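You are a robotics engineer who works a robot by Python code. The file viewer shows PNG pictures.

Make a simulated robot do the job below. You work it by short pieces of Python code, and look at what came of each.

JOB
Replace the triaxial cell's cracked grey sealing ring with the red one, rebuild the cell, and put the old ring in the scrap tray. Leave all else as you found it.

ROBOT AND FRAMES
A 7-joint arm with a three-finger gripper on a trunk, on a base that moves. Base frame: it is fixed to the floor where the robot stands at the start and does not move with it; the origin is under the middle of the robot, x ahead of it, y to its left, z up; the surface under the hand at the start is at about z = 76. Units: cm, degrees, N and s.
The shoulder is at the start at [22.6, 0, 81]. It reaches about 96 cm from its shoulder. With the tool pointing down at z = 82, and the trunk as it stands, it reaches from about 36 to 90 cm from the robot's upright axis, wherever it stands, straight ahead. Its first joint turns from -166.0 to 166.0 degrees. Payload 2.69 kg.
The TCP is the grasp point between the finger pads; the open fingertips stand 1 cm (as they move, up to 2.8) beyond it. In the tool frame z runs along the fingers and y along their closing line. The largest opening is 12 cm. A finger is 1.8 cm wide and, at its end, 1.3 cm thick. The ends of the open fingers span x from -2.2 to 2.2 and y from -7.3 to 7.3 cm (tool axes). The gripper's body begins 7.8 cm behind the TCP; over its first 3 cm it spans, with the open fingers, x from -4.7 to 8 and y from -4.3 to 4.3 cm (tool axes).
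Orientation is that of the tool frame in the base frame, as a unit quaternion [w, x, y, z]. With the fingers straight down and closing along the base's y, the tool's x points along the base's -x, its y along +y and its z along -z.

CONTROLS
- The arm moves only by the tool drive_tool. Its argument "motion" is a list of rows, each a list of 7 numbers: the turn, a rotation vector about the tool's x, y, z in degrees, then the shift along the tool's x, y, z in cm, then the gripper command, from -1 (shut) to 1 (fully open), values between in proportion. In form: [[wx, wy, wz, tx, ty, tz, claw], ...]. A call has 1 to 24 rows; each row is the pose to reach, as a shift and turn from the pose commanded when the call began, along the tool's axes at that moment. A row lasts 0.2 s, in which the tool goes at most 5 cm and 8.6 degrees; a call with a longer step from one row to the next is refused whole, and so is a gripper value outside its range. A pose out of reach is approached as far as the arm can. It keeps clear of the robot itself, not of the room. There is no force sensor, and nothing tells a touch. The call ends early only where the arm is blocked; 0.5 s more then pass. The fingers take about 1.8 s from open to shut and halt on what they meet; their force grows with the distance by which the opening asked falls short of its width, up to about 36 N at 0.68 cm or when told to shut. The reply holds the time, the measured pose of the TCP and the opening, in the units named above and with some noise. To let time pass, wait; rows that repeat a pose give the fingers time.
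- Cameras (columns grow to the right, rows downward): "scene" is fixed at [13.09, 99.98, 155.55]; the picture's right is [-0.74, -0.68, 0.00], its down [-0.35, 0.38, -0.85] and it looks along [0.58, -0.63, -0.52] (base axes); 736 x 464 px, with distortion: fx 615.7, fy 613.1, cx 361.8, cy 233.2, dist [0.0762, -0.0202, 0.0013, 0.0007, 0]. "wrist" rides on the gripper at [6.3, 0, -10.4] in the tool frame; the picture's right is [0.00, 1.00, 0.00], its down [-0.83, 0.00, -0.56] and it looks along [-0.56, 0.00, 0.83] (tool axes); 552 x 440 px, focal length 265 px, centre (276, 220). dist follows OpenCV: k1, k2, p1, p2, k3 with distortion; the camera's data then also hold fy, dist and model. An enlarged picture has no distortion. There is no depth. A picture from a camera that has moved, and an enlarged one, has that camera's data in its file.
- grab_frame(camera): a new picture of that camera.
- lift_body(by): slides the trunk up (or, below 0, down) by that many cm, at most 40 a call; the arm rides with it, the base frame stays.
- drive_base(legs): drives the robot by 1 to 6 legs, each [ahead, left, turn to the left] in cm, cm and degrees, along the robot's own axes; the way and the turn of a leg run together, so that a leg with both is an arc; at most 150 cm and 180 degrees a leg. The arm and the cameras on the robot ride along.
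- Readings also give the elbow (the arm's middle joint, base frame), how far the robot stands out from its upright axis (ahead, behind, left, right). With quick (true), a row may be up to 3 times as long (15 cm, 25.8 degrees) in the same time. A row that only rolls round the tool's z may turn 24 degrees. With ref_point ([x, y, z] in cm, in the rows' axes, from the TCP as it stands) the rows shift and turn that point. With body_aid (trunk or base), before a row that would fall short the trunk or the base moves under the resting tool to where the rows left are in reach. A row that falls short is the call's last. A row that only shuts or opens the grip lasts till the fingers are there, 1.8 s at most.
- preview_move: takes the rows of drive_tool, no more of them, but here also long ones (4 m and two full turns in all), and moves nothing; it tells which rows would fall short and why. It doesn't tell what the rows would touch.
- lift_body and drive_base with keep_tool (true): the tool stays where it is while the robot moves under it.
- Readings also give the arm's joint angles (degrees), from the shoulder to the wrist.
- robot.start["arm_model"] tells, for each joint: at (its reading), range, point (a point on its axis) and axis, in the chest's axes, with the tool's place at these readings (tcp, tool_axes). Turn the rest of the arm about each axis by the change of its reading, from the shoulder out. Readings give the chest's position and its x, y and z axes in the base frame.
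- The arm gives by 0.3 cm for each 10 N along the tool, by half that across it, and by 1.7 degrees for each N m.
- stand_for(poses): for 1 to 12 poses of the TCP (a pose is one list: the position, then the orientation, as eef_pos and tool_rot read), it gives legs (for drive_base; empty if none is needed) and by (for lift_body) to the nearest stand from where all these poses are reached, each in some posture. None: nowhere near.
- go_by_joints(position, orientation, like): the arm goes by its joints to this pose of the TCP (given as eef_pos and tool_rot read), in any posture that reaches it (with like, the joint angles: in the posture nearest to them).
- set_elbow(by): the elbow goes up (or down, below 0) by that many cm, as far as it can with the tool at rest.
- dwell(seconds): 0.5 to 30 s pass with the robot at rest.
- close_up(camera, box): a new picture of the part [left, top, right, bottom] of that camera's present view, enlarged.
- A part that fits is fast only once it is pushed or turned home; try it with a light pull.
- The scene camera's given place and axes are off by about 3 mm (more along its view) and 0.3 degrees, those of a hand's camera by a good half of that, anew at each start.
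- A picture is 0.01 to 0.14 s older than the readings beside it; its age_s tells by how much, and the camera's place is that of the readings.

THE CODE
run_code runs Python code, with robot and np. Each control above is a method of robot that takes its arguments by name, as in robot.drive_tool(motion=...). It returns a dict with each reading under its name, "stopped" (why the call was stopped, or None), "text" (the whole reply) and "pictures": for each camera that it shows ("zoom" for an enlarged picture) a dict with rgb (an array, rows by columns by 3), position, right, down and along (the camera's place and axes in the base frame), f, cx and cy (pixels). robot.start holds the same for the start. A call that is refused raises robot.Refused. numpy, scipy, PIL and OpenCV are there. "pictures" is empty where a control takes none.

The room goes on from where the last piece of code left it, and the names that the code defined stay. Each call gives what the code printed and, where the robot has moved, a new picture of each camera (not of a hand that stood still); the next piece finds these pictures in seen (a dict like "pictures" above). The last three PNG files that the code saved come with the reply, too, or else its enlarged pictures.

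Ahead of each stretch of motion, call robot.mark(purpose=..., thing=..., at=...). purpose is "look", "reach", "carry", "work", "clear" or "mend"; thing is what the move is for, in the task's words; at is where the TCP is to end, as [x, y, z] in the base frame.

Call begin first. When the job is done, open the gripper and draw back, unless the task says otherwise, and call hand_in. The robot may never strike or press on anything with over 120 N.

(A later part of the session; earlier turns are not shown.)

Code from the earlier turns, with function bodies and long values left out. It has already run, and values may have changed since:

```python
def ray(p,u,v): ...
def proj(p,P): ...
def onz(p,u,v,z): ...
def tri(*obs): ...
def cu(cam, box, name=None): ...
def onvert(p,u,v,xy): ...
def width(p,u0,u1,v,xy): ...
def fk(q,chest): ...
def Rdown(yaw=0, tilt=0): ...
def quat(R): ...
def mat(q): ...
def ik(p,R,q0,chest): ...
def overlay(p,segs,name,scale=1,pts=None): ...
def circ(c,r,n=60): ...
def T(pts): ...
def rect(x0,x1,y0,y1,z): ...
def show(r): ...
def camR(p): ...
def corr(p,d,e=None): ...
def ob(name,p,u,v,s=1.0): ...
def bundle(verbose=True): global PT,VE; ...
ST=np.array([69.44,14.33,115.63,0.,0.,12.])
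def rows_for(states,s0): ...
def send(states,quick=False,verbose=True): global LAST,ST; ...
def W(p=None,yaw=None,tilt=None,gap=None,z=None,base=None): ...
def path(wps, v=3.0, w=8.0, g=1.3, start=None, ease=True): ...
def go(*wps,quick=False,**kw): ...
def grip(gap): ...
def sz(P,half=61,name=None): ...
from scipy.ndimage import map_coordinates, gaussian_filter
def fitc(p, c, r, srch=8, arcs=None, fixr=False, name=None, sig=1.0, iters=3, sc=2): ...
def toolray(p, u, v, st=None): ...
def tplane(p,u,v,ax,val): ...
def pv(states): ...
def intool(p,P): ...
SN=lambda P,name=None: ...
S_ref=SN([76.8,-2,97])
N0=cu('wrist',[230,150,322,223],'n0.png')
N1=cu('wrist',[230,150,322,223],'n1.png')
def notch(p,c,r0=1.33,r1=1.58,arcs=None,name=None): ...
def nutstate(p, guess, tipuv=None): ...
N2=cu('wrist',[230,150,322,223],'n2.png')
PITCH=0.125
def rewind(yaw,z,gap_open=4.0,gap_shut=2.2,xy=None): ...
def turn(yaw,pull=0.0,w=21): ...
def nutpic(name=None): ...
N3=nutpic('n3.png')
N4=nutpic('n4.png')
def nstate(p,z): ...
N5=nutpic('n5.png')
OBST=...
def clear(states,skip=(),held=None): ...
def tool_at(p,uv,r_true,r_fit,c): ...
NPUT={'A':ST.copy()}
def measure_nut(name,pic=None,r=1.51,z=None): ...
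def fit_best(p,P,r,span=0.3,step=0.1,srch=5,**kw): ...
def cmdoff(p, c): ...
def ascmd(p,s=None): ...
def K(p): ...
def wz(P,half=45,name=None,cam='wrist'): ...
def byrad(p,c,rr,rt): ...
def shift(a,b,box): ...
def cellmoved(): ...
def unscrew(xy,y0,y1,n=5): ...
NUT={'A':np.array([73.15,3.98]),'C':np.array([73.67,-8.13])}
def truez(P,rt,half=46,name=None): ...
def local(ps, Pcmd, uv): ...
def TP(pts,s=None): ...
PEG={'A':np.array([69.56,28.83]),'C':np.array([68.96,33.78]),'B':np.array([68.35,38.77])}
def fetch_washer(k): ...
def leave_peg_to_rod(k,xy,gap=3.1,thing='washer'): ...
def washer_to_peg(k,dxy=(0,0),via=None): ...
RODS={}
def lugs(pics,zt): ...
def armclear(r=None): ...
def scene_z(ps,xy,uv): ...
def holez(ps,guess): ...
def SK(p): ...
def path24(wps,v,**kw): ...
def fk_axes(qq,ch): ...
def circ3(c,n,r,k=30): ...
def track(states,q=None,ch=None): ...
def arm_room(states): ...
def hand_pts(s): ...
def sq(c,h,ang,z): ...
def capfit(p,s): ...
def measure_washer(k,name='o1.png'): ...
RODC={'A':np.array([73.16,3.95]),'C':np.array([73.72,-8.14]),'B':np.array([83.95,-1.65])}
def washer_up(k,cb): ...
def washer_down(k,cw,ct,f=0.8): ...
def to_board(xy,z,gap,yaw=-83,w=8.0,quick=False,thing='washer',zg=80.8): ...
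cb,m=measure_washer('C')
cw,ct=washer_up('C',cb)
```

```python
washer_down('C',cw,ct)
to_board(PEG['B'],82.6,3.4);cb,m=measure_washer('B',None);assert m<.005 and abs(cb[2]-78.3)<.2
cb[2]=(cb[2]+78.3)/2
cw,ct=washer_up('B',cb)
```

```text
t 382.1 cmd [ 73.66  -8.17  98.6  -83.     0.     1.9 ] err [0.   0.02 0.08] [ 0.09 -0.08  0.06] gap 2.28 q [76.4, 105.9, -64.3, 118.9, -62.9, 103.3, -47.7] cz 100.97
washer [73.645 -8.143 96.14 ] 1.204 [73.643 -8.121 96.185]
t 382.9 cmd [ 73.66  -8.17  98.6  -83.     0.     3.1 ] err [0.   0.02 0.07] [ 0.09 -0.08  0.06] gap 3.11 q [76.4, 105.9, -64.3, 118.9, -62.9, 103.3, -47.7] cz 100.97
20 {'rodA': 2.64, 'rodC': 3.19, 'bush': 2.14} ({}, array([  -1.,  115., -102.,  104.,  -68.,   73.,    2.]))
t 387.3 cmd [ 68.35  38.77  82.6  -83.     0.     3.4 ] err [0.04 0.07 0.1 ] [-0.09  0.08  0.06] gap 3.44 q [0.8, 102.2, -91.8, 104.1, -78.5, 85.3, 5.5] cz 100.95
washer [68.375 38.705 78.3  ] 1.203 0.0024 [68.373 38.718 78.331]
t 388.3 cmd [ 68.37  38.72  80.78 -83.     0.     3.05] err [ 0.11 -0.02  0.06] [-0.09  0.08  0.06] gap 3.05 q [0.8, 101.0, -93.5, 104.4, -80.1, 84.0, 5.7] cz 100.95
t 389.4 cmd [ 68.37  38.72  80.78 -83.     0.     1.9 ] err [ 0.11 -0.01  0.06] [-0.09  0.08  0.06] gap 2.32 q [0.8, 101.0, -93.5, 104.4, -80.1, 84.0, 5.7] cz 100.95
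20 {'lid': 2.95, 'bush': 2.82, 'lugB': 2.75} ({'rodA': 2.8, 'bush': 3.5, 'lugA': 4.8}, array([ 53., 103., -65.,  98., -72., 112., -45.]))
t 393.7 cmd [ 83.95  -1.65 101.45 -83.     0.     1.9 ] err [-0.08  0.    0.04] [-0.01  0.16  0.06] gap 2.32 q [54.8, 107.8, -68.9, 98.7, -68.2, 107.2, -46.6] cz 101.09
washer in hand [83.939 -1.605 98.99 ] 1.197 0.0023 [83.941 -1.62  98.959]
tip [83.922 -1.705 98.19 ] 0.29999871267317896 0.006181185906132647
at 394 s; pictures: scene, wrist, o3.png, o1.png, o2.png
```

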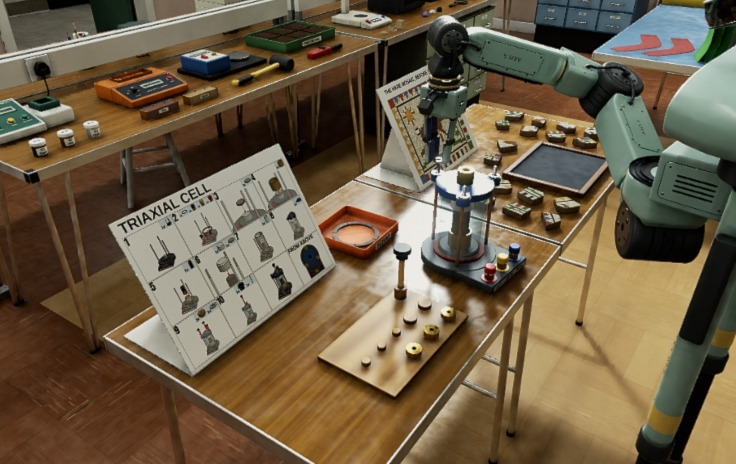

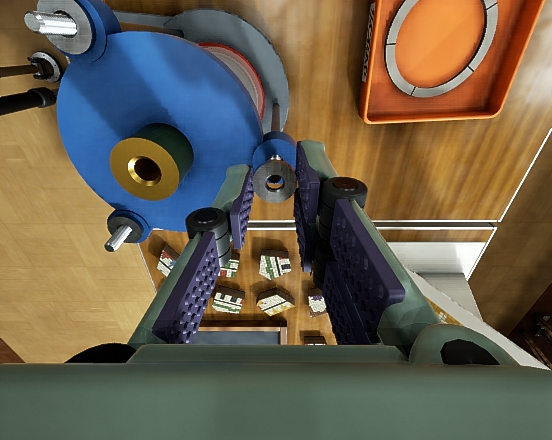

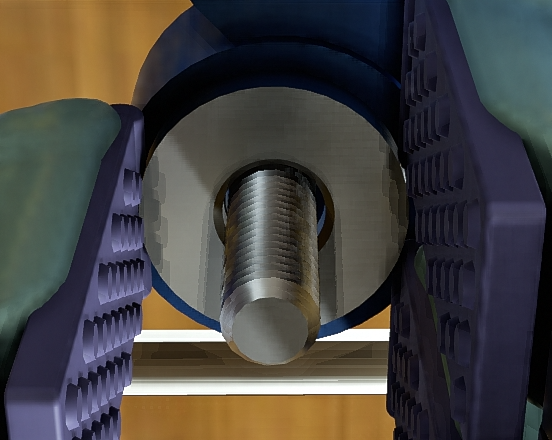

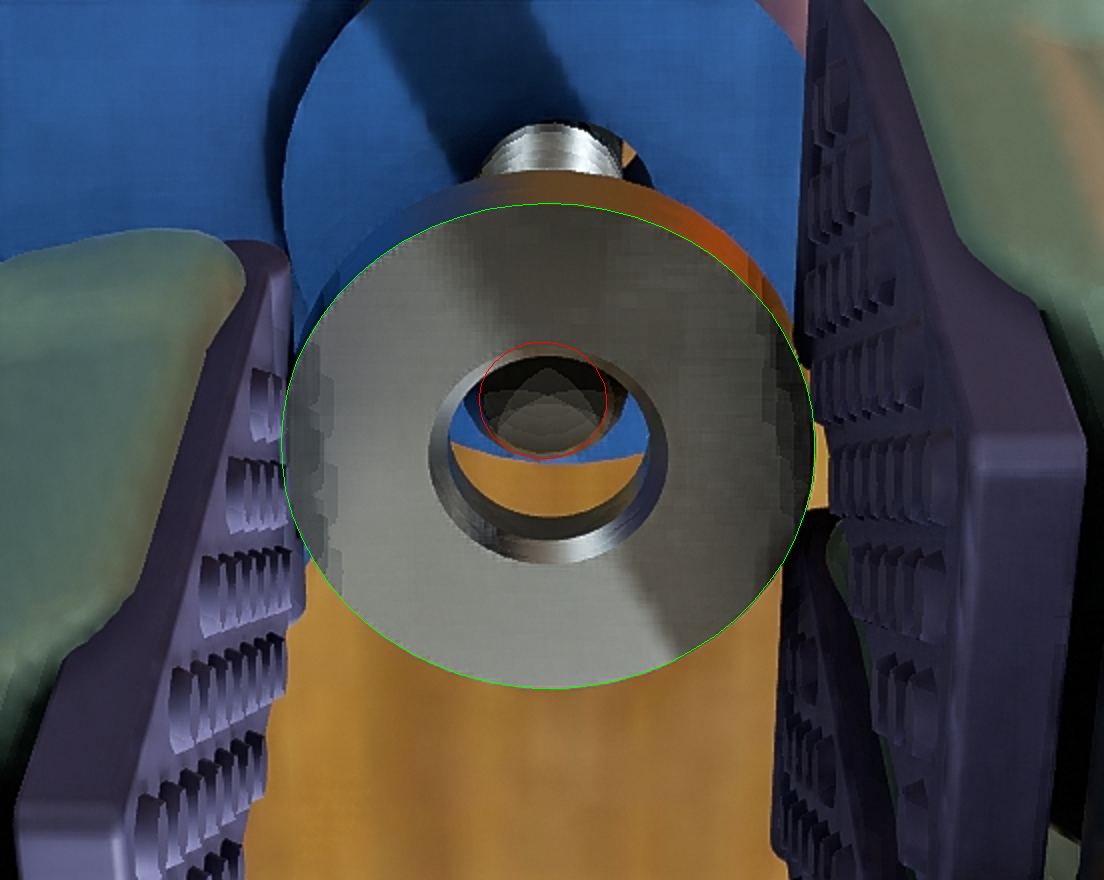

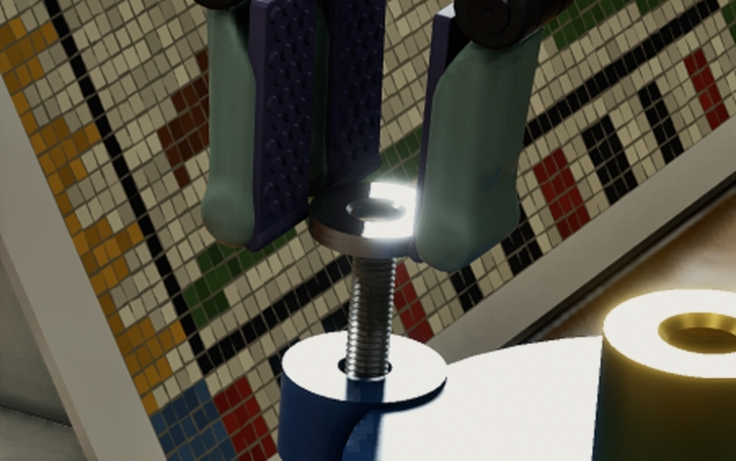

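```python
washer_down('B',cw,ct)
def measure_nut_b(k,name='o1.png'):
    g=[*NPUT[k][:2],78.54];pw=wz(g,50,name);c,r,uv,m=fit_best(pw,g,1.51,span=.3,srch=7);cb=byrad(pw,c,r,1.509);print('nut',c,round(r,3),round(m,4),cb);return cb,m
OBST.pop('nutA_b')
to_board(NPUT['A'][:2],82.6,4.2,thing='first nut',zg=80.0);cb,m=measure_nut_b('A')
z=SN([76.8,-2,97],'o2.png');print(RODC)
```

```text
t 395.5 cmd [ 83.94  -1.73  98.6  -83.     0.     1.9 ] err [-0.16 -0.07  0.  ] [-0.01  0.16  0.06] gap 2.32 q [55.6, 105.6, -70.8, 101.4, -70.2, 105.0, -46.0] cz 101.09
washer [83.924 -1.686 96.14 ] 1.198 [83.925 -1.695 96.122]
t 396.3 cmd [ 83.94  -1.73  98.6  -83.     0.     3.1 ] err [-0.12 -0.1   0.01] [-0.01  0.16  0.06] gap 3.12 q [55.7, 105.6, -70.8, 101.5, -70.2, 105.0, -46.0] cz 101.09
15 {'piston': 3.76, 'rodA': 2.69, 'rodB': 2.87, 'nutC_b': 3.45, 'bush': 2.4, 'lugA': 3.65} ({}, array([ 36., 108., -88., 136., -76.,  78.,   2.]))
t 399.7 cmd [ 65.13  18.21  82.6  -83.     0.     4.2 ] err [-0.1   0.05  0.  ] [-0.08 -0.09  0.13] gap 4.19 q [36.0, 104.7, -86.1, 136.1, -77.0, 82.2, 2.7] cz 101.06
nut [65.095 18.214 78.54 ] 1.51 0.0037 [65.094 18.22  78.553]
{'A': array([73.159,  4.016]), 'C': array([73.658, -8.174]), 'B': array([83.936, -1.73 ])}
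at 400 s; pictures: scene, wrist, o3.png, o1.png, o2.png
```

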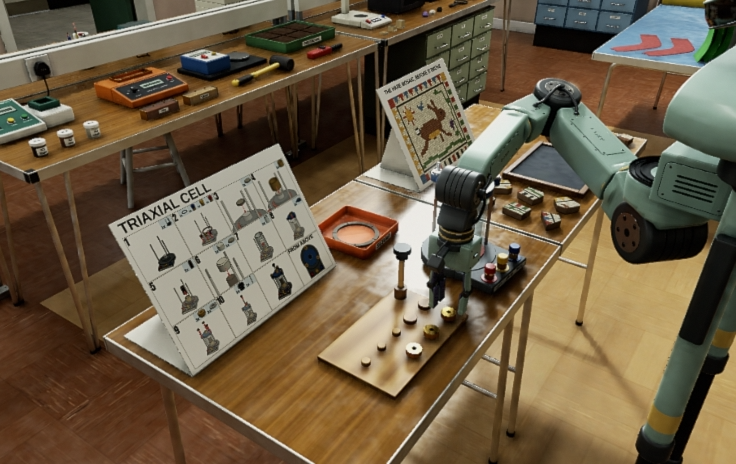

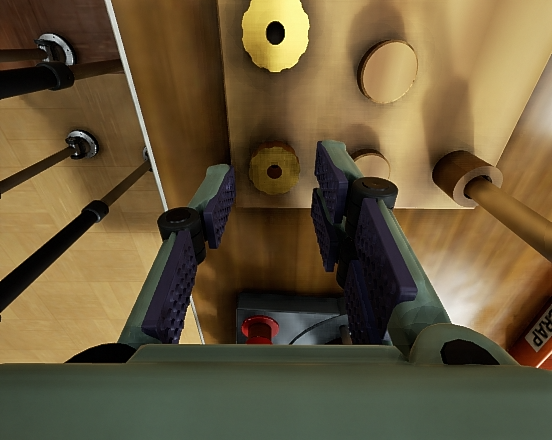

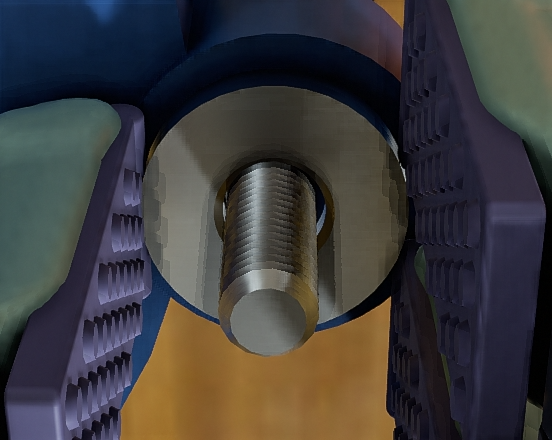

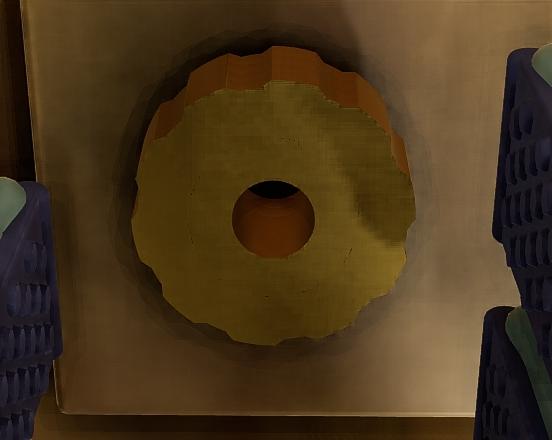

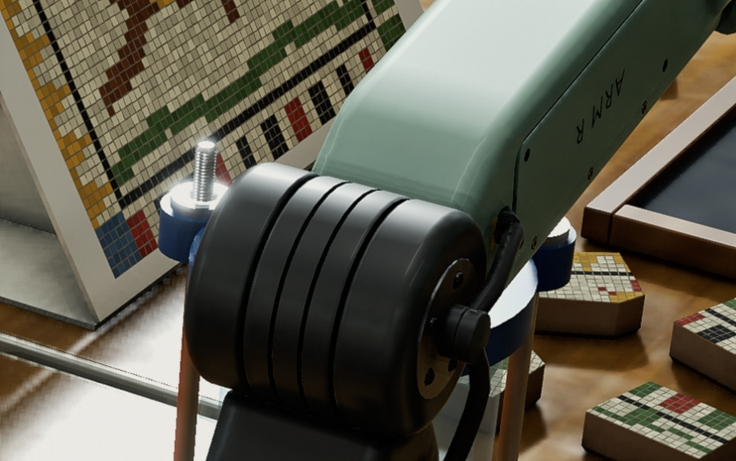

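```python
def nut_up(k,cb,yaw):
    go(W([cb[0],cb[1],cb[2]+1.41],gap=3.9),v=1.1);r=grip(2.2);assert 2.75<r['finger_gap']<3.0
    xy=NUT[k];a=ST[:2].copy();y0=ST[3];Y=lambda f:y0+(yaw-y0)*f
    robot.mark(purpose='carry',thing='nut',at=[*xy,99.7])
    p=path24([W(z=81.5),W(z=85,yaw=Y(.05)),W([*(a+0.25*(xy-a)),98],yaw=Y(.4)),W([*(a+0.6*(xy-a)),104.3],yaw=Y(.7)),W([*(a+0.94*(xy-a)),103.8],yaw=Y(.95)),W([*xy,102.5],yaw=yaw),W([*xy,101.75],yaw=yaw)],[1.1,2.5,4.4,4.4,3.5,1.3,.7])
    cl=clear(p[2:],held=(1.5,1.4,3.05),skip=['rod'+k]);print(len(p),cl,arm_room(p));assert min(cl.values())>1
    send(p)
    pw=wz([*xy,98.7],60);c,r,uv,m=fit_best(pw,[*xy,ST[2]-1.41],1.51,span=.1,srch=7);cn=byrad(pw,c,r,1.509);print('nut in hand',c,round(r,3),round(m,4),cn)
    az=180+yaw;ct,rt,uv,m=fit_best(pw,[*xy,96.14],1.2,span=.1,step=.1,srch=4,arcs=[(az-55,az+55)],fixr=True);print('washer',ct,rt,m)
    overlay(pw,[circ(c,r),(circ(ct,rt),(255,0,0))],'o1.png',2);z=sz([*xy,98.5],30,'o2.png')
    for j in 'ABC':
        if j==k: continue
        u,v=proj(K(robot.grab_frame(camera='wrist')['pictures']['wrist']),[*RODS[j][:2],98.19])[0]
        if 15<u<535 and 12<v<340:
            pr=wz([*NUT[j],98],46);c2,r2,uv,m=fit_best(pr,[*NUT[j],98.19],.3);print('from rod',j,(c2-RODS[j]+RODS[k])[:2],round(r2,3),round(m,4))
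    return cn,ct
cn,ct=nut_up('A',cb,50)
```

```text
t 400.8 cmd [ 65.09  18.22  79.96 -83.     0.     3.9 ] err [-0.1   0.    0.03] [-0.08 -0.09  0.13] gap 3.92 q [35.3, 103.3, -90.4, 136.8, -81.2, 80.3, 3.7] cz 101.06
t 402.0 cmd [ 65.09  18.22  79.96 -83.     0.     2.2 ] err [-0.11  0.01  0.04] [-0.08 -0.09  0.13] gap 2.86 q [35.3, 103.3, -90.4, 136.8, -81.2, 80.2, 3.7] cz 101.06
23 {'nutC_b': 3.3, 'lid': 3.1, 'bush': 2.6, 'lugA': 2.5} ({}, array([  53.,  100.,  -56.,  118.,  -63.,  114., -156.]))
t 407.0 cmd [ 73.15   3.98 101.75  50.     0.     2.2 ] err [-0.07 -0.04 -0.03] [-0.06 -0.15 -0.1 ] gap 2.86 q [57.0, 107.1, -59.6, 117.6, -59.7, 107.0, -160.0] cz 100.8
nut in hand [ 73.118   3.959 100.34 ] 1.507 0.0031 [ 73.124   3.966 100.323]
washer [73.151  3.922 96.14 ] 1.200002673718693 0.0031655612070403683
from rod B [73.215  3.948] 0.3 0.0021
at 407 s; pictures: scene, wrist, o1.png, o2.png
```

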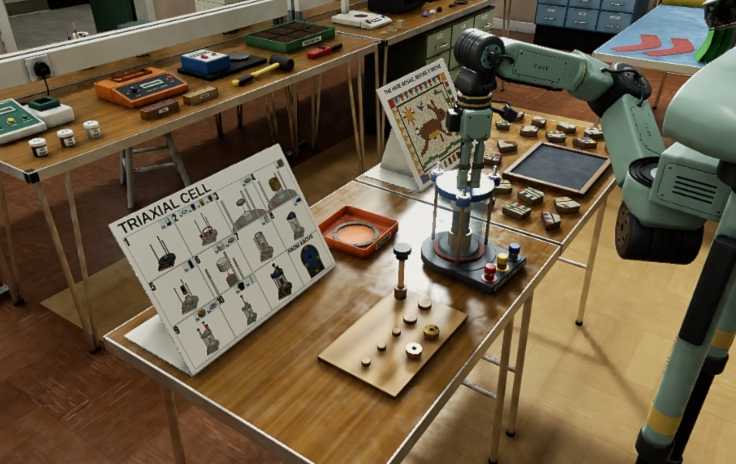

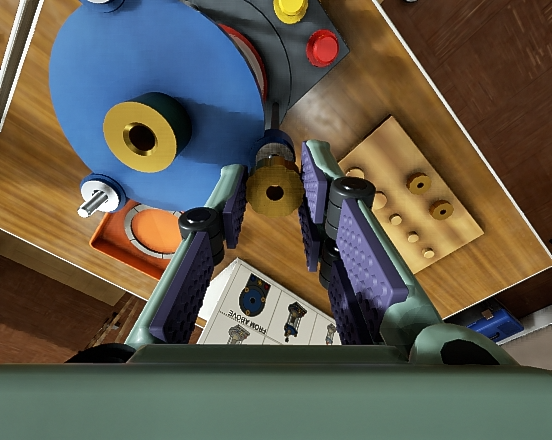

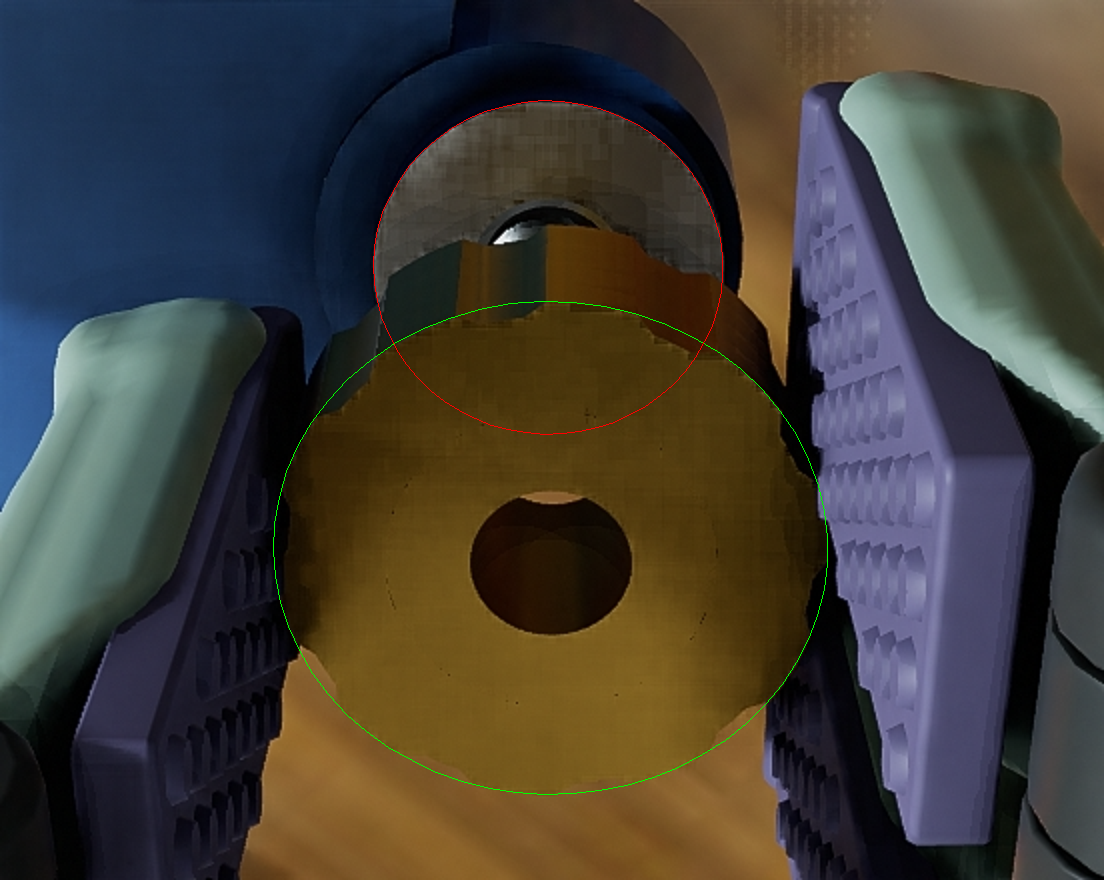

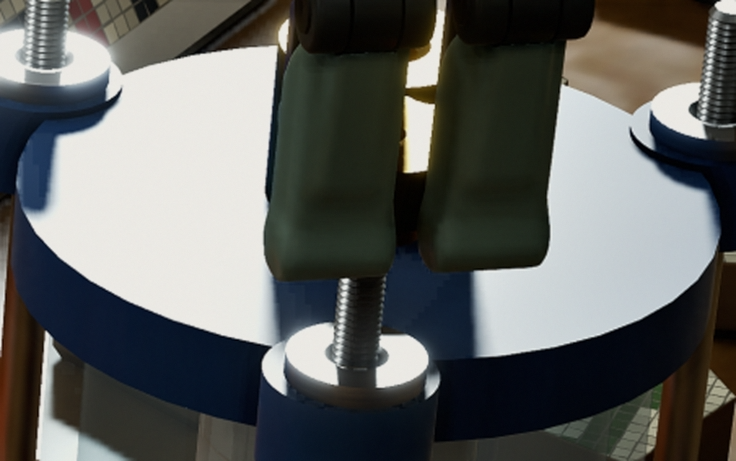

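```python
def nut_state(name=None,pic=None,s=None):
    s=ST if s is None else s
    p=ascmd(cu('wrist',[230,150,322,223],name) if pic is None else pic,s)
    c,r,uv,m=fit_best(p,[s[0],s[1],s[2]-1.41],1.51,span=.1,step=.1,srch=9)
    cb=byrad(p,c,r,1.509);best=None
    for h in np.arange(-.45,.5,.06):
        try: ct,rt,uvt,m2=fitc(p,cb+[0,0,h],.3,srch=4,iters=3)
        except Exception: continue
        zt=onvert(p,*uvt,cb[:2])[2];rt2=rt*(p['position'][2]-zt)/(p['position'][2]-ct[2])
        sc=abs(rt2-.3)+4*m2
        if best is None or sc<best[0]: best=(sc,zt-cb[2],uvt)
    # notch phase (world degrees, mod 36)
    img=gaussian_filter(p['rgb'].astype(float),(1,1,0));az=180+s[3];a=np.radians(np.r_[np.arange(az-54,az+54,.5),np.arange(az+126,az+234,.5)])
    rs=np.linspace(1.38,1.56,46);P=cb+np.stack([np.outer(rs,np.cos(a)),np.outer(rs,np.sin(a)),np.zeros((46,len(a)))],-1);UV=proj(p,P.reshape(-1,3)).reshape(46,-1,2)
    pr=np.stack([map_coordinates(img[...,k],[UV[...,1],UV[...,0]],order=1) for k in range(3)],-1);g=np.linalg.norm(np.gradient(pr,axis=0),axis=2);re=rs[g.argmax(0)]
    ph=np.degrees(np.angle(np.sum((re.mean()-re)*np.exp(10j*a))))/10%36
    return dict(protr=round(float(best[1]),3),fit=round(float(best[0]),3),nut=(cb-s[:3]).round(3),ph_world=round(float(ph),1),ph_hand=round(float((ph-s[3])%36),1))
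for pic,s in [(N0,[73.1,3.98,99.2,-272,0,2.2]),(N1,[73.1,3.98,99.2,-182,0,2.2]),(N2,[73.1,3.98,99.45,44,0,2.2]),(N3,[73.1,3.98,99.65,52,0,2.2]),(N4,[73.2,3.99,99.8,52,0,2.2]),(N5,[73.15,3.98,99.92,52,0,2.2])]: print(nut_state(pic=pic,s=np.array(s)))
xy=np.array([73.20,3.96])
r=go(W([*xy,101.35]),W([*xy,100.7]),v=[.4,.4]);assert r['eef_pos'][2]-ST[2]<.3
r=go(W([*xy,99.6]),v=.5)
print(nut_state('o1.png'))
```

```text
{'protr': 0.403, 'fit': 0.01, 'nut': array([ 0.018,  0.006, -1.397]), 'ph_world': 2.5, 'ph_hand': 22.5}
{'protr': 0.366, 'fit': 0.009, 'nut': array([ 0.059,  0.021, -1.383]), 'ph_world': 17.7, 'ph_hand': 19.7}
{'protr': 0.295, 'fit': 0.009, 'nut': array([-0.023, -0.055, -1.388]), 'ph_world': 27.8, 'ph_hand': 19.8}
{'protr': 0.174, 'fit': 0.009, 'nut': array([ 0.004, -0.032, -1.357]), 'ph_world': 0.7, 'ph_hand': 20.7}
{'protr': 0.057, 'fit': 0.009, 'nut': array([-0.085, -0.069, -1.408]), 'ph_world': 9.2, 'ph_hand': 29.2}
{'protr': -0.064, 'fit': 0.006, 'nut': array([-0.039,  0.003, -1.425]), 'ph_world': 17.4, 'ph_hand': 1.4}
t 408.2 cmd [ 73.2    3.96 100.7   50.     0.     2.2 ] err [-0.1  -0.04  0.14] [-0.06 -0.15 -0.1 ] gap 2.86 q [57.2, 106.2, -60.5, 118.6, -60.7, 106.4, -159.8] cz 100.8
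t 409.2 cmd [73.2   3.96 99.6  50.    0.    2.2 ] err [ 0.02 -0.05  0.29] [ 0.05 -0.1  -0.1 ] gap 2.86 q [57.4, 105.3, -61.3, 119.7, -61.7, 105.7, -159.6] cz 100.81
{'protr': -0.103, 'fit': 0.009, 'nut': array([-0.022, -0.013, -1.429]), 'ph_world': 23.6, 'ph_hand': 9.6}
at 409 s; pictures: scene, wrist, o1.png
```

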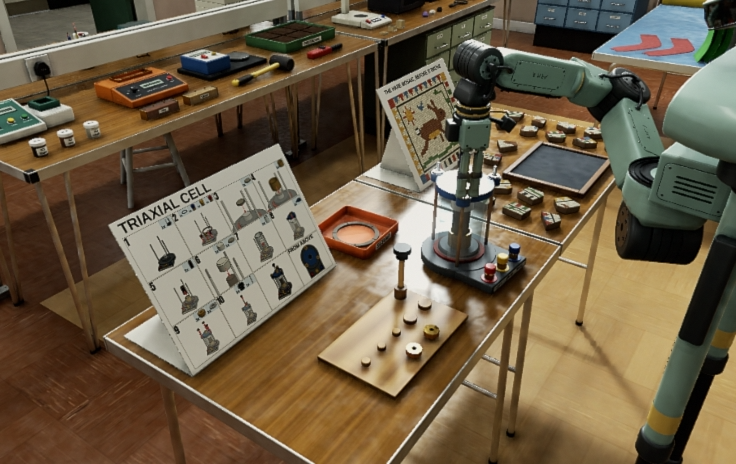

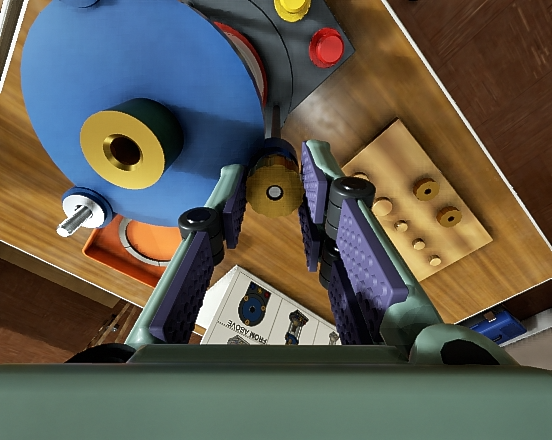

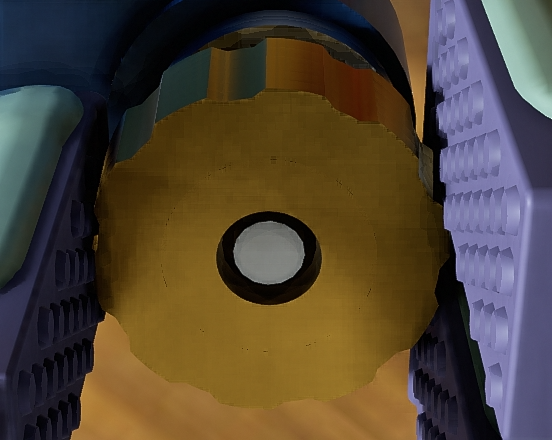

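```python
def screw_in(k,xy,y1,y0,n=4):
    st=None
    for i in range(n):
        if i: rewind(y1,99.2+(0.4-st['protr']),xy=xy)
        turn(y0,-0.02)
        st=nut_state('o1.png');print(i,st)
        exp=-0.1+(i+1)*(y1-y0)/360*PITCH
        assert abs(st['protr']-exp)<0.04,exp
    return st
robot.mark(purpose='work',thing='first nut',at=[73.18,3.97,99.2])
st=screw_in('A',[73.17,3.97],50,-280);cellmoved()
```

```text
t 413.2 cmd [  73.2     3.96   99.47 -280.      0.      2.2 ] err [-0.02 -0.06  0.21] [ 0.07 -0.09 -0.14] gap 2.86 q [64.0, 118.0, -67.6, 119.9, -54.9, 93.1, 162.9] cz 100.92
0 {'protr': 0.012, 'fit': 0.01, 'nut': array([-0.014, -0.024, -1.421]), 'ph_world': 18.0, 'ph_hand': 10.0}
t 418.1 cmd [73.17  3.97 99.59 50.    0.    2.2 ] err [-0.03 -0.13  0.11] [-0.15  0.06  0.16] gap 2.86 q [57.1, 104.5, -61.4, 119.9, -62.2, 106.1, -159.6] cz 100.88
t 422.1 cmd [  73.17    3.97   99.45 -280.      0.      2.2 ] err [ 0.1  -0.12  0.07] [-0.24  0.1   0.02] gap 2.86 q [63.6, 117.8, -67.6, 119.8, -55.1, 93.7, 162.9] cz 100.93
1 {'protr': 0.127, 'fit': 0.01, 'nut': array([-0.031,  0.025, -1.399]), 'ph_world': 11.7, 'ph_hand': 3.7}
t 427.0 cmd [73.17  3.97 99.47 50.    0.    2.2 ] err [ 0.11 -0.08  0.06] [ 0.04 -0.36  0.16] gap 2.86 q [57.0, 104.3, -61.3, 120.0, -62.4, 106.0, -159.6] cz 100.88
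t 431.0 cmd [  73.17    3.97   99.34 -280.      0.      2.2 ] err [-0.06  0.02  0.11] [ 0.16 -0.01 -0.39] gap 2.86 q [63.5, 117.0, -67.4, 120.0, -55.5, 93.9, 163.6] cz 100.87
2 {'protr': 0.242, 'fit': 0.01, 'nut': array([-0.042, -0.046, -1.433]), 'ph_world': 5.6, 'ph_hand': 33.6}
t 436.1 cmd [73.17  3.97 99.36 50.    0.    2.2 ] err [ 0.04 -0.09  0.07] [0.   0.   0.31] gap 2.86 q [57.2, 104.3, -61.6, 120.1, -62.3, 105.9, -159.6] cz 100.93
t 440.1 cmd [  73.17    3.97   99.22 -280.      0.      2.2 ] err [-0.07 -0.02  0.05] [-0.01 -0.16 -0.3 ] gap 2.86 q [63.3, 116.5, -67.3, 120.2, -55.9, 94.2, 163.7] cz 100.87
3 {'protr': 0.353, 'fit': 0.009, 'nut': array([-0.006,  0.026, -1.418]), 'ph_world': 35.1, 'ph_hand': 27.1}
cell shift px (24/cm) (array([0.09, 0.03], dtype=float32), 1.0) (array([ 0.05, -0.24], dtype=float32), 0.997)
at 440 s; pictures: scene, wrist, o1.png
```

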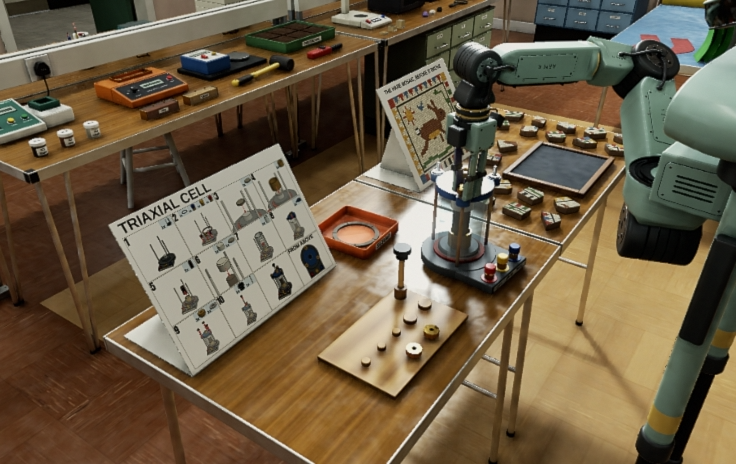

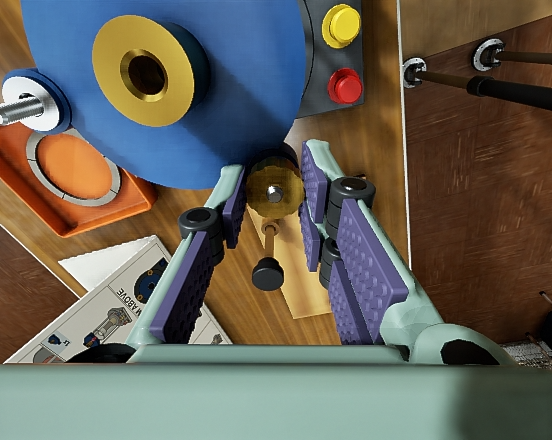

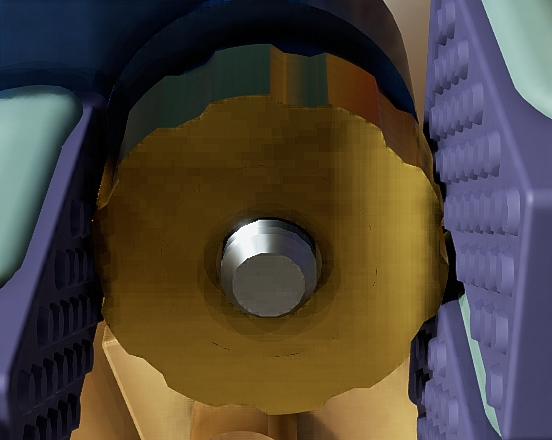

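```python
rewind(-100,99.24);s0=nut_state();print(s0)
go(W(yaw=-200,z=99.2),W(yaw=-230,z=99.19),w=12,quick=True)
s1=nut_state('o1.png');print(s1);cellmoved()
```

```text
t 443.4 cmd [  73.17    3.97   99.24 -100.      0.      2.2 ] err [-0.05 -0.1   0.05] [ 0.09  0.07 -0.14] gap 2.86 q [58.4, 106.7, -62.8, 120.3, -61.2, 103.5, -10.6] cz 100.83
{'protr': 0.354, 'fit': 0.01, 'nut': array([ 0.019,  0.025, -1.386]), 'ph_world': 34.9, 'ph_hand': 26.9}
t 446.4 cmd [  73.17    3.97   99.19 -230.      0.      2.2 ] err [ 0.1   0.04 -0.02] [-0.1  -0.21 -0.16] gap 2.86 q [61.5, 112.8, -65.8, 120.2, -58.0, 97.6, 116.0] cz 100.86
{'protr': 0.398, 'fit': 0.008, 'nut': array([ 0.005, -0.026, -1.397]), 'ph_world': 12.8, 'ph_hand': 26.8}
cell shift px (24/cm) (array([0.07, 0.03], dtype=float32), 1.0) (array([ 0.01, -0.29], dtype=float32), 0.979)
at 446 s; pictures: scene, wrist, o1.png
```

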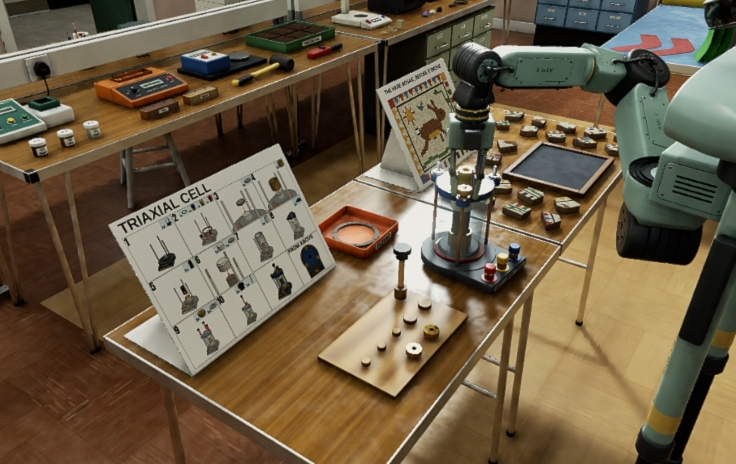

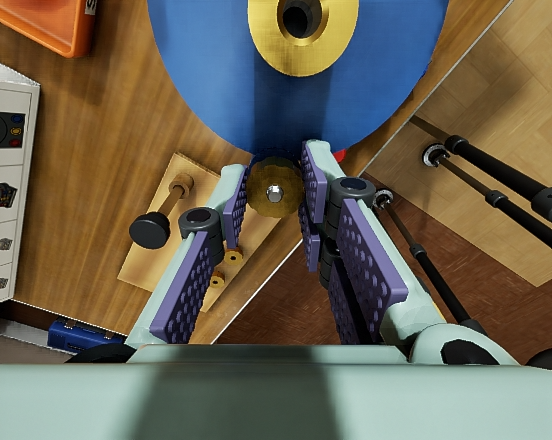

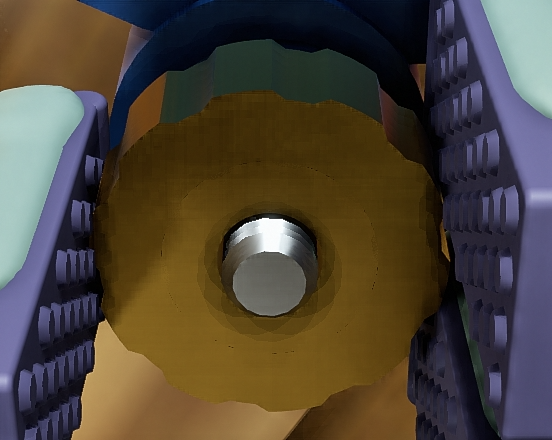

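```python
def slip(a,b): return (b['ph_hand']-a['ph_hand']+18)%36-18
def snug(s_prev,step=14,maxn=3):
    for i in range(maxn):
        r=go(W(yaw=ST[3]-step),w=6);s=nut_state('o1.png');d=slip(s_prev,s);print(s,'slip',round(d,1));cellmoved();s_prev=s
        if abs(d)>2.5: return s,True
    return s,False
s2,ok=snug(s1)
```

```text
t 447.4 cmd [  73.17    3.97   99.19 -244.      0.      2.2 ] err [ 0.11  0.03 -0.02] [0.06 0.1  0.24] gap 2.86 q [61.1, 112.2, -65.3, 120.1, -58.3, 98.4, 130.1] cz 100.85
{'protr': 0.402, 'fit': 0.01, 'nut': array([-0.002, -0.031, -1.388]), 'ph_world': 35.0, 'ph_hand': 27.0} slip 0.2
cell shift px (24/cm) (array([0.09, 0.05], dtype=float32), 1.0) (array([ 0.01, -0.29], dtype=float32), 0.981)
t 448.5 cmd [  73.17    3.97   99.19 -258.      0.      2.2 ] err [ 0.11  0.02 -0.03] [-0.07 -0.09  0.34] gap 2.86 q [62.5, 115.2, -66.7, 120.1, -56.6, 95.6, 142.2] cz 100.87
{'protr': 0.406, 'fit': 0.01, 'nut': array([-0.012, -0.022, -1.405]), 'ph_world': 21.2, 'ph_hand': 27.2} slip 0.2
cell shift px (24/cm) (array([0.07, 0.04], dtype=float32), 1.0) (array([ 0.03, -0.3 ], dtype=float32), 0.982)
t 449.6 cmd [  73.17    3.97   99.19 -272.      0.      2.2 ] err [ 0.12  0.01 -0.03] [0.   0.   0.06] gap 2.86 q [62.3, 114.6, -66.5, 120.2, -57.0, 96.0, 156.7] cz 100.92
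{'protr': 0.408, 'fit': 0.009, 'nut': array([-0.016, -0.017, -1.403]), 'ph_world': 6.7, 'ph_hand': 26.7} slip -0.5
cell shift px (24/cm) (array([0.09, 0.05], dtype=float32), 1.0) (array([ 0.01, -0.3 ], dtype=float32), 0.98)
at 450 s; pictures: scene, wrist, o1.png
```

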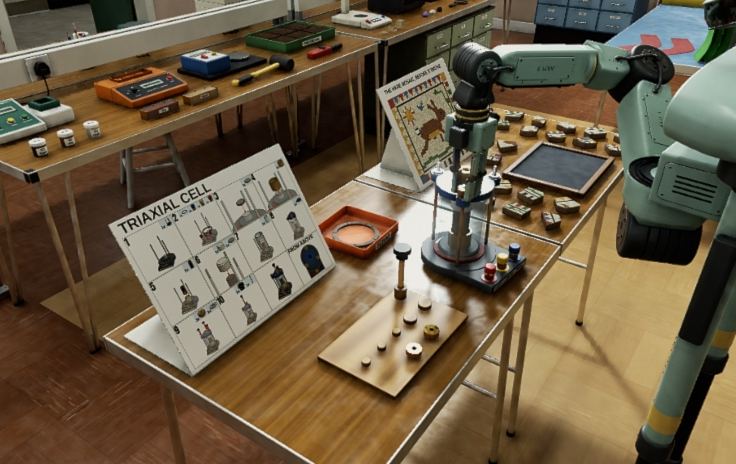

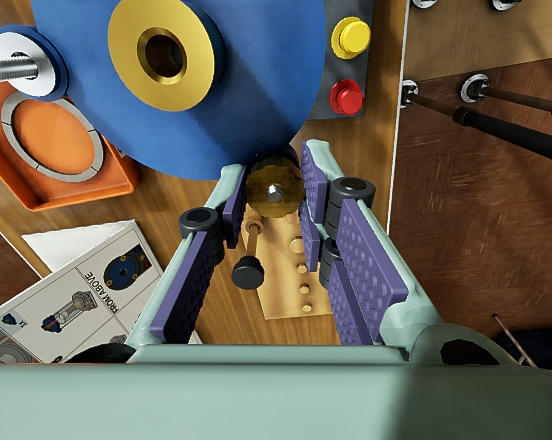

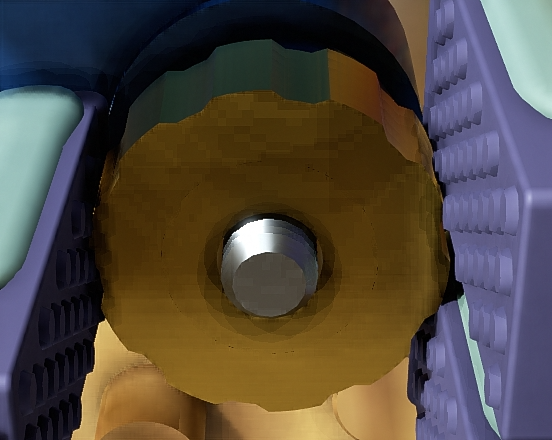

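```python
def slip(a,b): return (b['ph_hand']-a['ph_hand']+6)%36-6
rewind(-120,99.2);s0=nut_state();print(s0)
s2,ok=snug(s0,step=24,maxn=3)
```

```text
t 453.1 cmd [  73.17    3.97   99.2  -120.      0.      2.2 ] err [-0.05  0.17  0.14] [-0.1  -0.06  0.16] gap 2.86 q [58.5, 106.9, -62.9, 120.2, -61.2, 103.4, 9.1] cz 100.96
{'protr': 0.414, 'fit': 0.01, 'nut': array([ 0.004,  0.063, -1.478]), 'ph_world': 6.7, 'ph_hand': 18.7}
t 454.6 cmd [  73.17    3.97   99.2  -144.      0.      2.2 ] err [-0.07  0.18  0.13] [0.   0.   0.36] gap 2.86 q [60.8, 111.4, -65.1, 120.3, -58.8, 99.0, 30.3] cz 100.97
{'protr': 0.422, 'fit': 0.01, 'nut': array([ 0.025,  0.048, -1.496]), 'ph_world': 18.6, 'ph_hand': 18.6} slip -0.1
cell shift px (24/cm) (array([0.08, 0.04], dtype=float32), 1.0) (array([ 0.04, -0.23], dtype=float32), 0.996)
t 457.2 cmd [  73.17    3.97   99.2  -168.      0.      2.2 ] err [-0.07  0.2   0.12] [ 0.01 -0.11  0.4 ] gap 2.86 q [61.9, 113.5, -66.1, 120.3, -57.6, 96.9, 53.1] cz 100.95
{'protr': 0.428, 'fit': 0.01, 'nut': array([ 0.051,  0.036, -1.479]), 'ph_world': 31.3, 'ph_hand': 19.3} slip 0.7
cell shift px (24/cm) (array([0.08, 0.04], dtype=float32), 1.0) (array([ 0.06, -0.23], dtype=float32), 0.997)
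t 459.8 cmd [  73.17    3.97   99.2  -192.      0.      2.2 ] err [-0.09  0.22  0.11] [-0.01 -0.11  0.52] gap 2.86 q [61.6, 112.9, -65.7, 120.4, -57.9, 97.4, 77.4] cz 100.92
{'protr': 0.431, 'fit': 0.009, 'nut': array([ 0.089,  0.008, -1.459]), 'ph_world': 7.7, 'ph_hand': 19.7} slip 0.4
cell shift px (24/cm) (array([0.07, 0.04], dtype=float32), 1.0) (array([ 0.07, -0.24], dtype=float32), 0.997)
at 461 s; pictures: scene, wrist, o1.png
```

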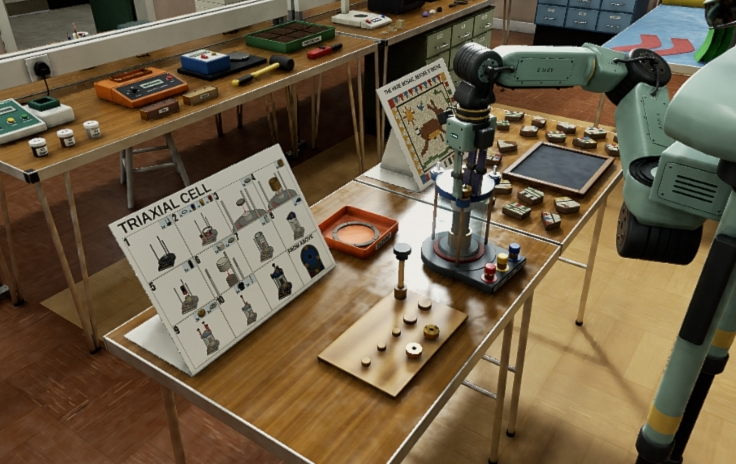

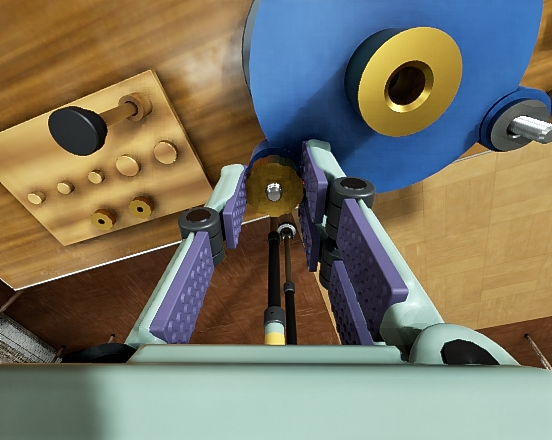

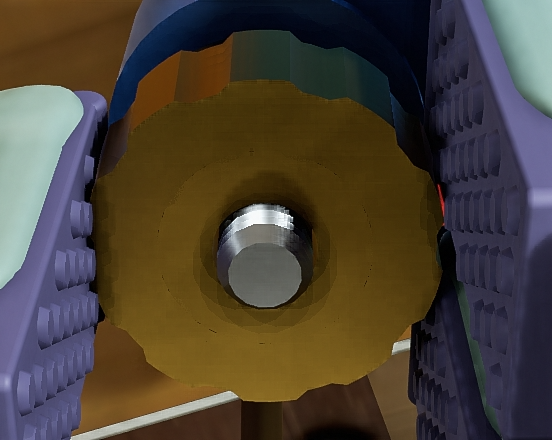

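```python
z=SN([76.8,-2,97],'o1.png')
print('lid vs start',[shift(S_ref,z,b) for b in [(155,228,190,272),(545,258,590,300),(305,385,400,420),(200,290,260,350),(440,340,520,390)]])
zc=sz([73.6,-8.15,96.5],22,'o2.png');zb=sz([83.87,-1.69,96.5],20,'o3.png')
p=wz([*NUT['C'],96.5],46);c2,r2,uv,m=fit_best(p,[*NUT['C'],98.19],.3);cw,rw,uvw,m2=fit_best(p,[c2[0],c2[1],96.14],1.2,span=.1,srch=6);print(c2,r2,m,'washer C',cw,rw,m2,byrad(p,cw,rw,1.2))
p=wz([76.9,-2,98.57],62);c2,r2,uv,m=fit_best(p,[76.95,-2,98.57],1.805,span=.2,srch=8);print('bush',c2,r2,byrad(p,c2,r2,1.805))
```

```text
lid vs start [(array([ 5.68, -4.94], dtype=float32), 0.914), (array([-1.88, -1.94], dtype=float32), 0.781), (array([-1.48,  1.41], dtype=float32), 0.947), (array([ 0.2 , -0.42], dtype=float32), 0.988), (array([-0.01, -1.88], dtype=float32), 0.964)]
[73.728 -8.197 98.19 ] 0.29957658161311157 0.001735258393002731 washer C [73.673 -8.052 96.14 ] 1.207573840003622 0.006068311519013769 [73.709 -7.985 96.224]
bush [76.891 -2.209 98.57 ] 1.804020664451287 [76.89  -2.212 98.564]
at 463 s; pictures: o1.png, o2.png, o3.png
```

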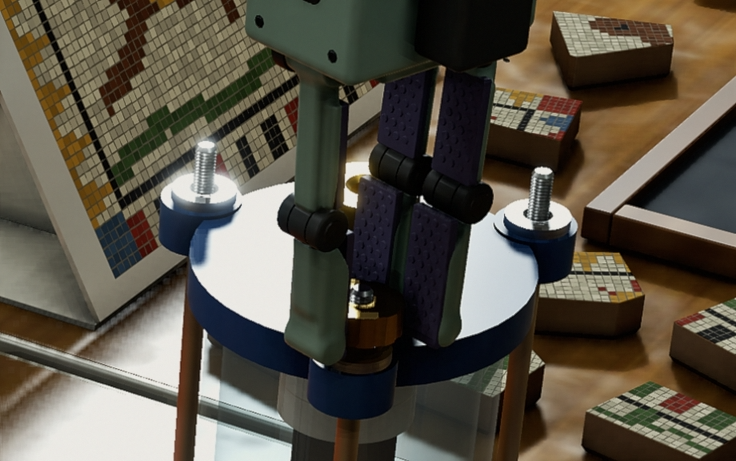

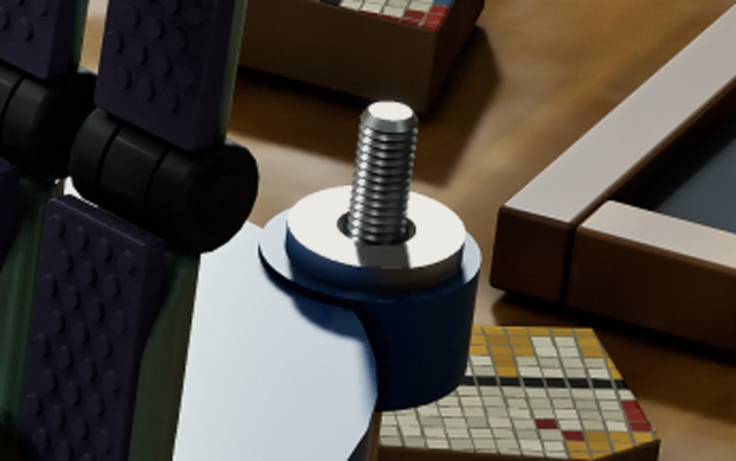

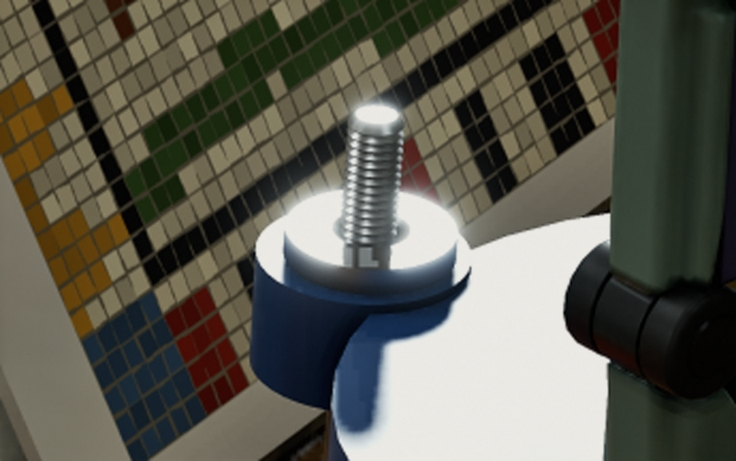

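```python
robot.mark(purpose='mend',thing='first nut',at=[73.17,3.97,99.25])
go(W(yaw=-70,z=99.25),w=12,quick=True)
print(nut_state('o1.png'))
def lidcheck(name=None):
    z=SN([76.8,-2,97],name);print('lid vs start (px, 28/cm)',[shift(S_ref,z,b)[0] for b in [(155,228,190,272),(545,258,590,300),(305,385,400,420)]]);return z
z=lidcheck('o2.png');zb=sz([83.87,-1.69,96.5],20,'o3.png')
```

```text
t 465.5 cmd [ 73.17   3.97  99.25 -70.     0.     2.2 ] err [-0.01  0.14  0.1 ] [ 0.    0.   -0.05] gap 2.86 q [58.4, 106.4, -62.9, 120.3, -61.4, 103.6, -40.6] cz 100.99
{'protr': 0.393, 'fit': 0.009, 'nut': array([-0.047,  0.071, -1.465]), 'ph_world': 21.8, 'ph_hand': 19.8}
lid vs start (px, 28/cm) [array([-0.05, -0.51], dtype=float32), array([-1.05, -0.57], dtype=float32), array([-1.03, -1.2 ], dtype=float32)]
at 465 s; pictures: scene, wrist, o1.png, o2.png, o3.png
```

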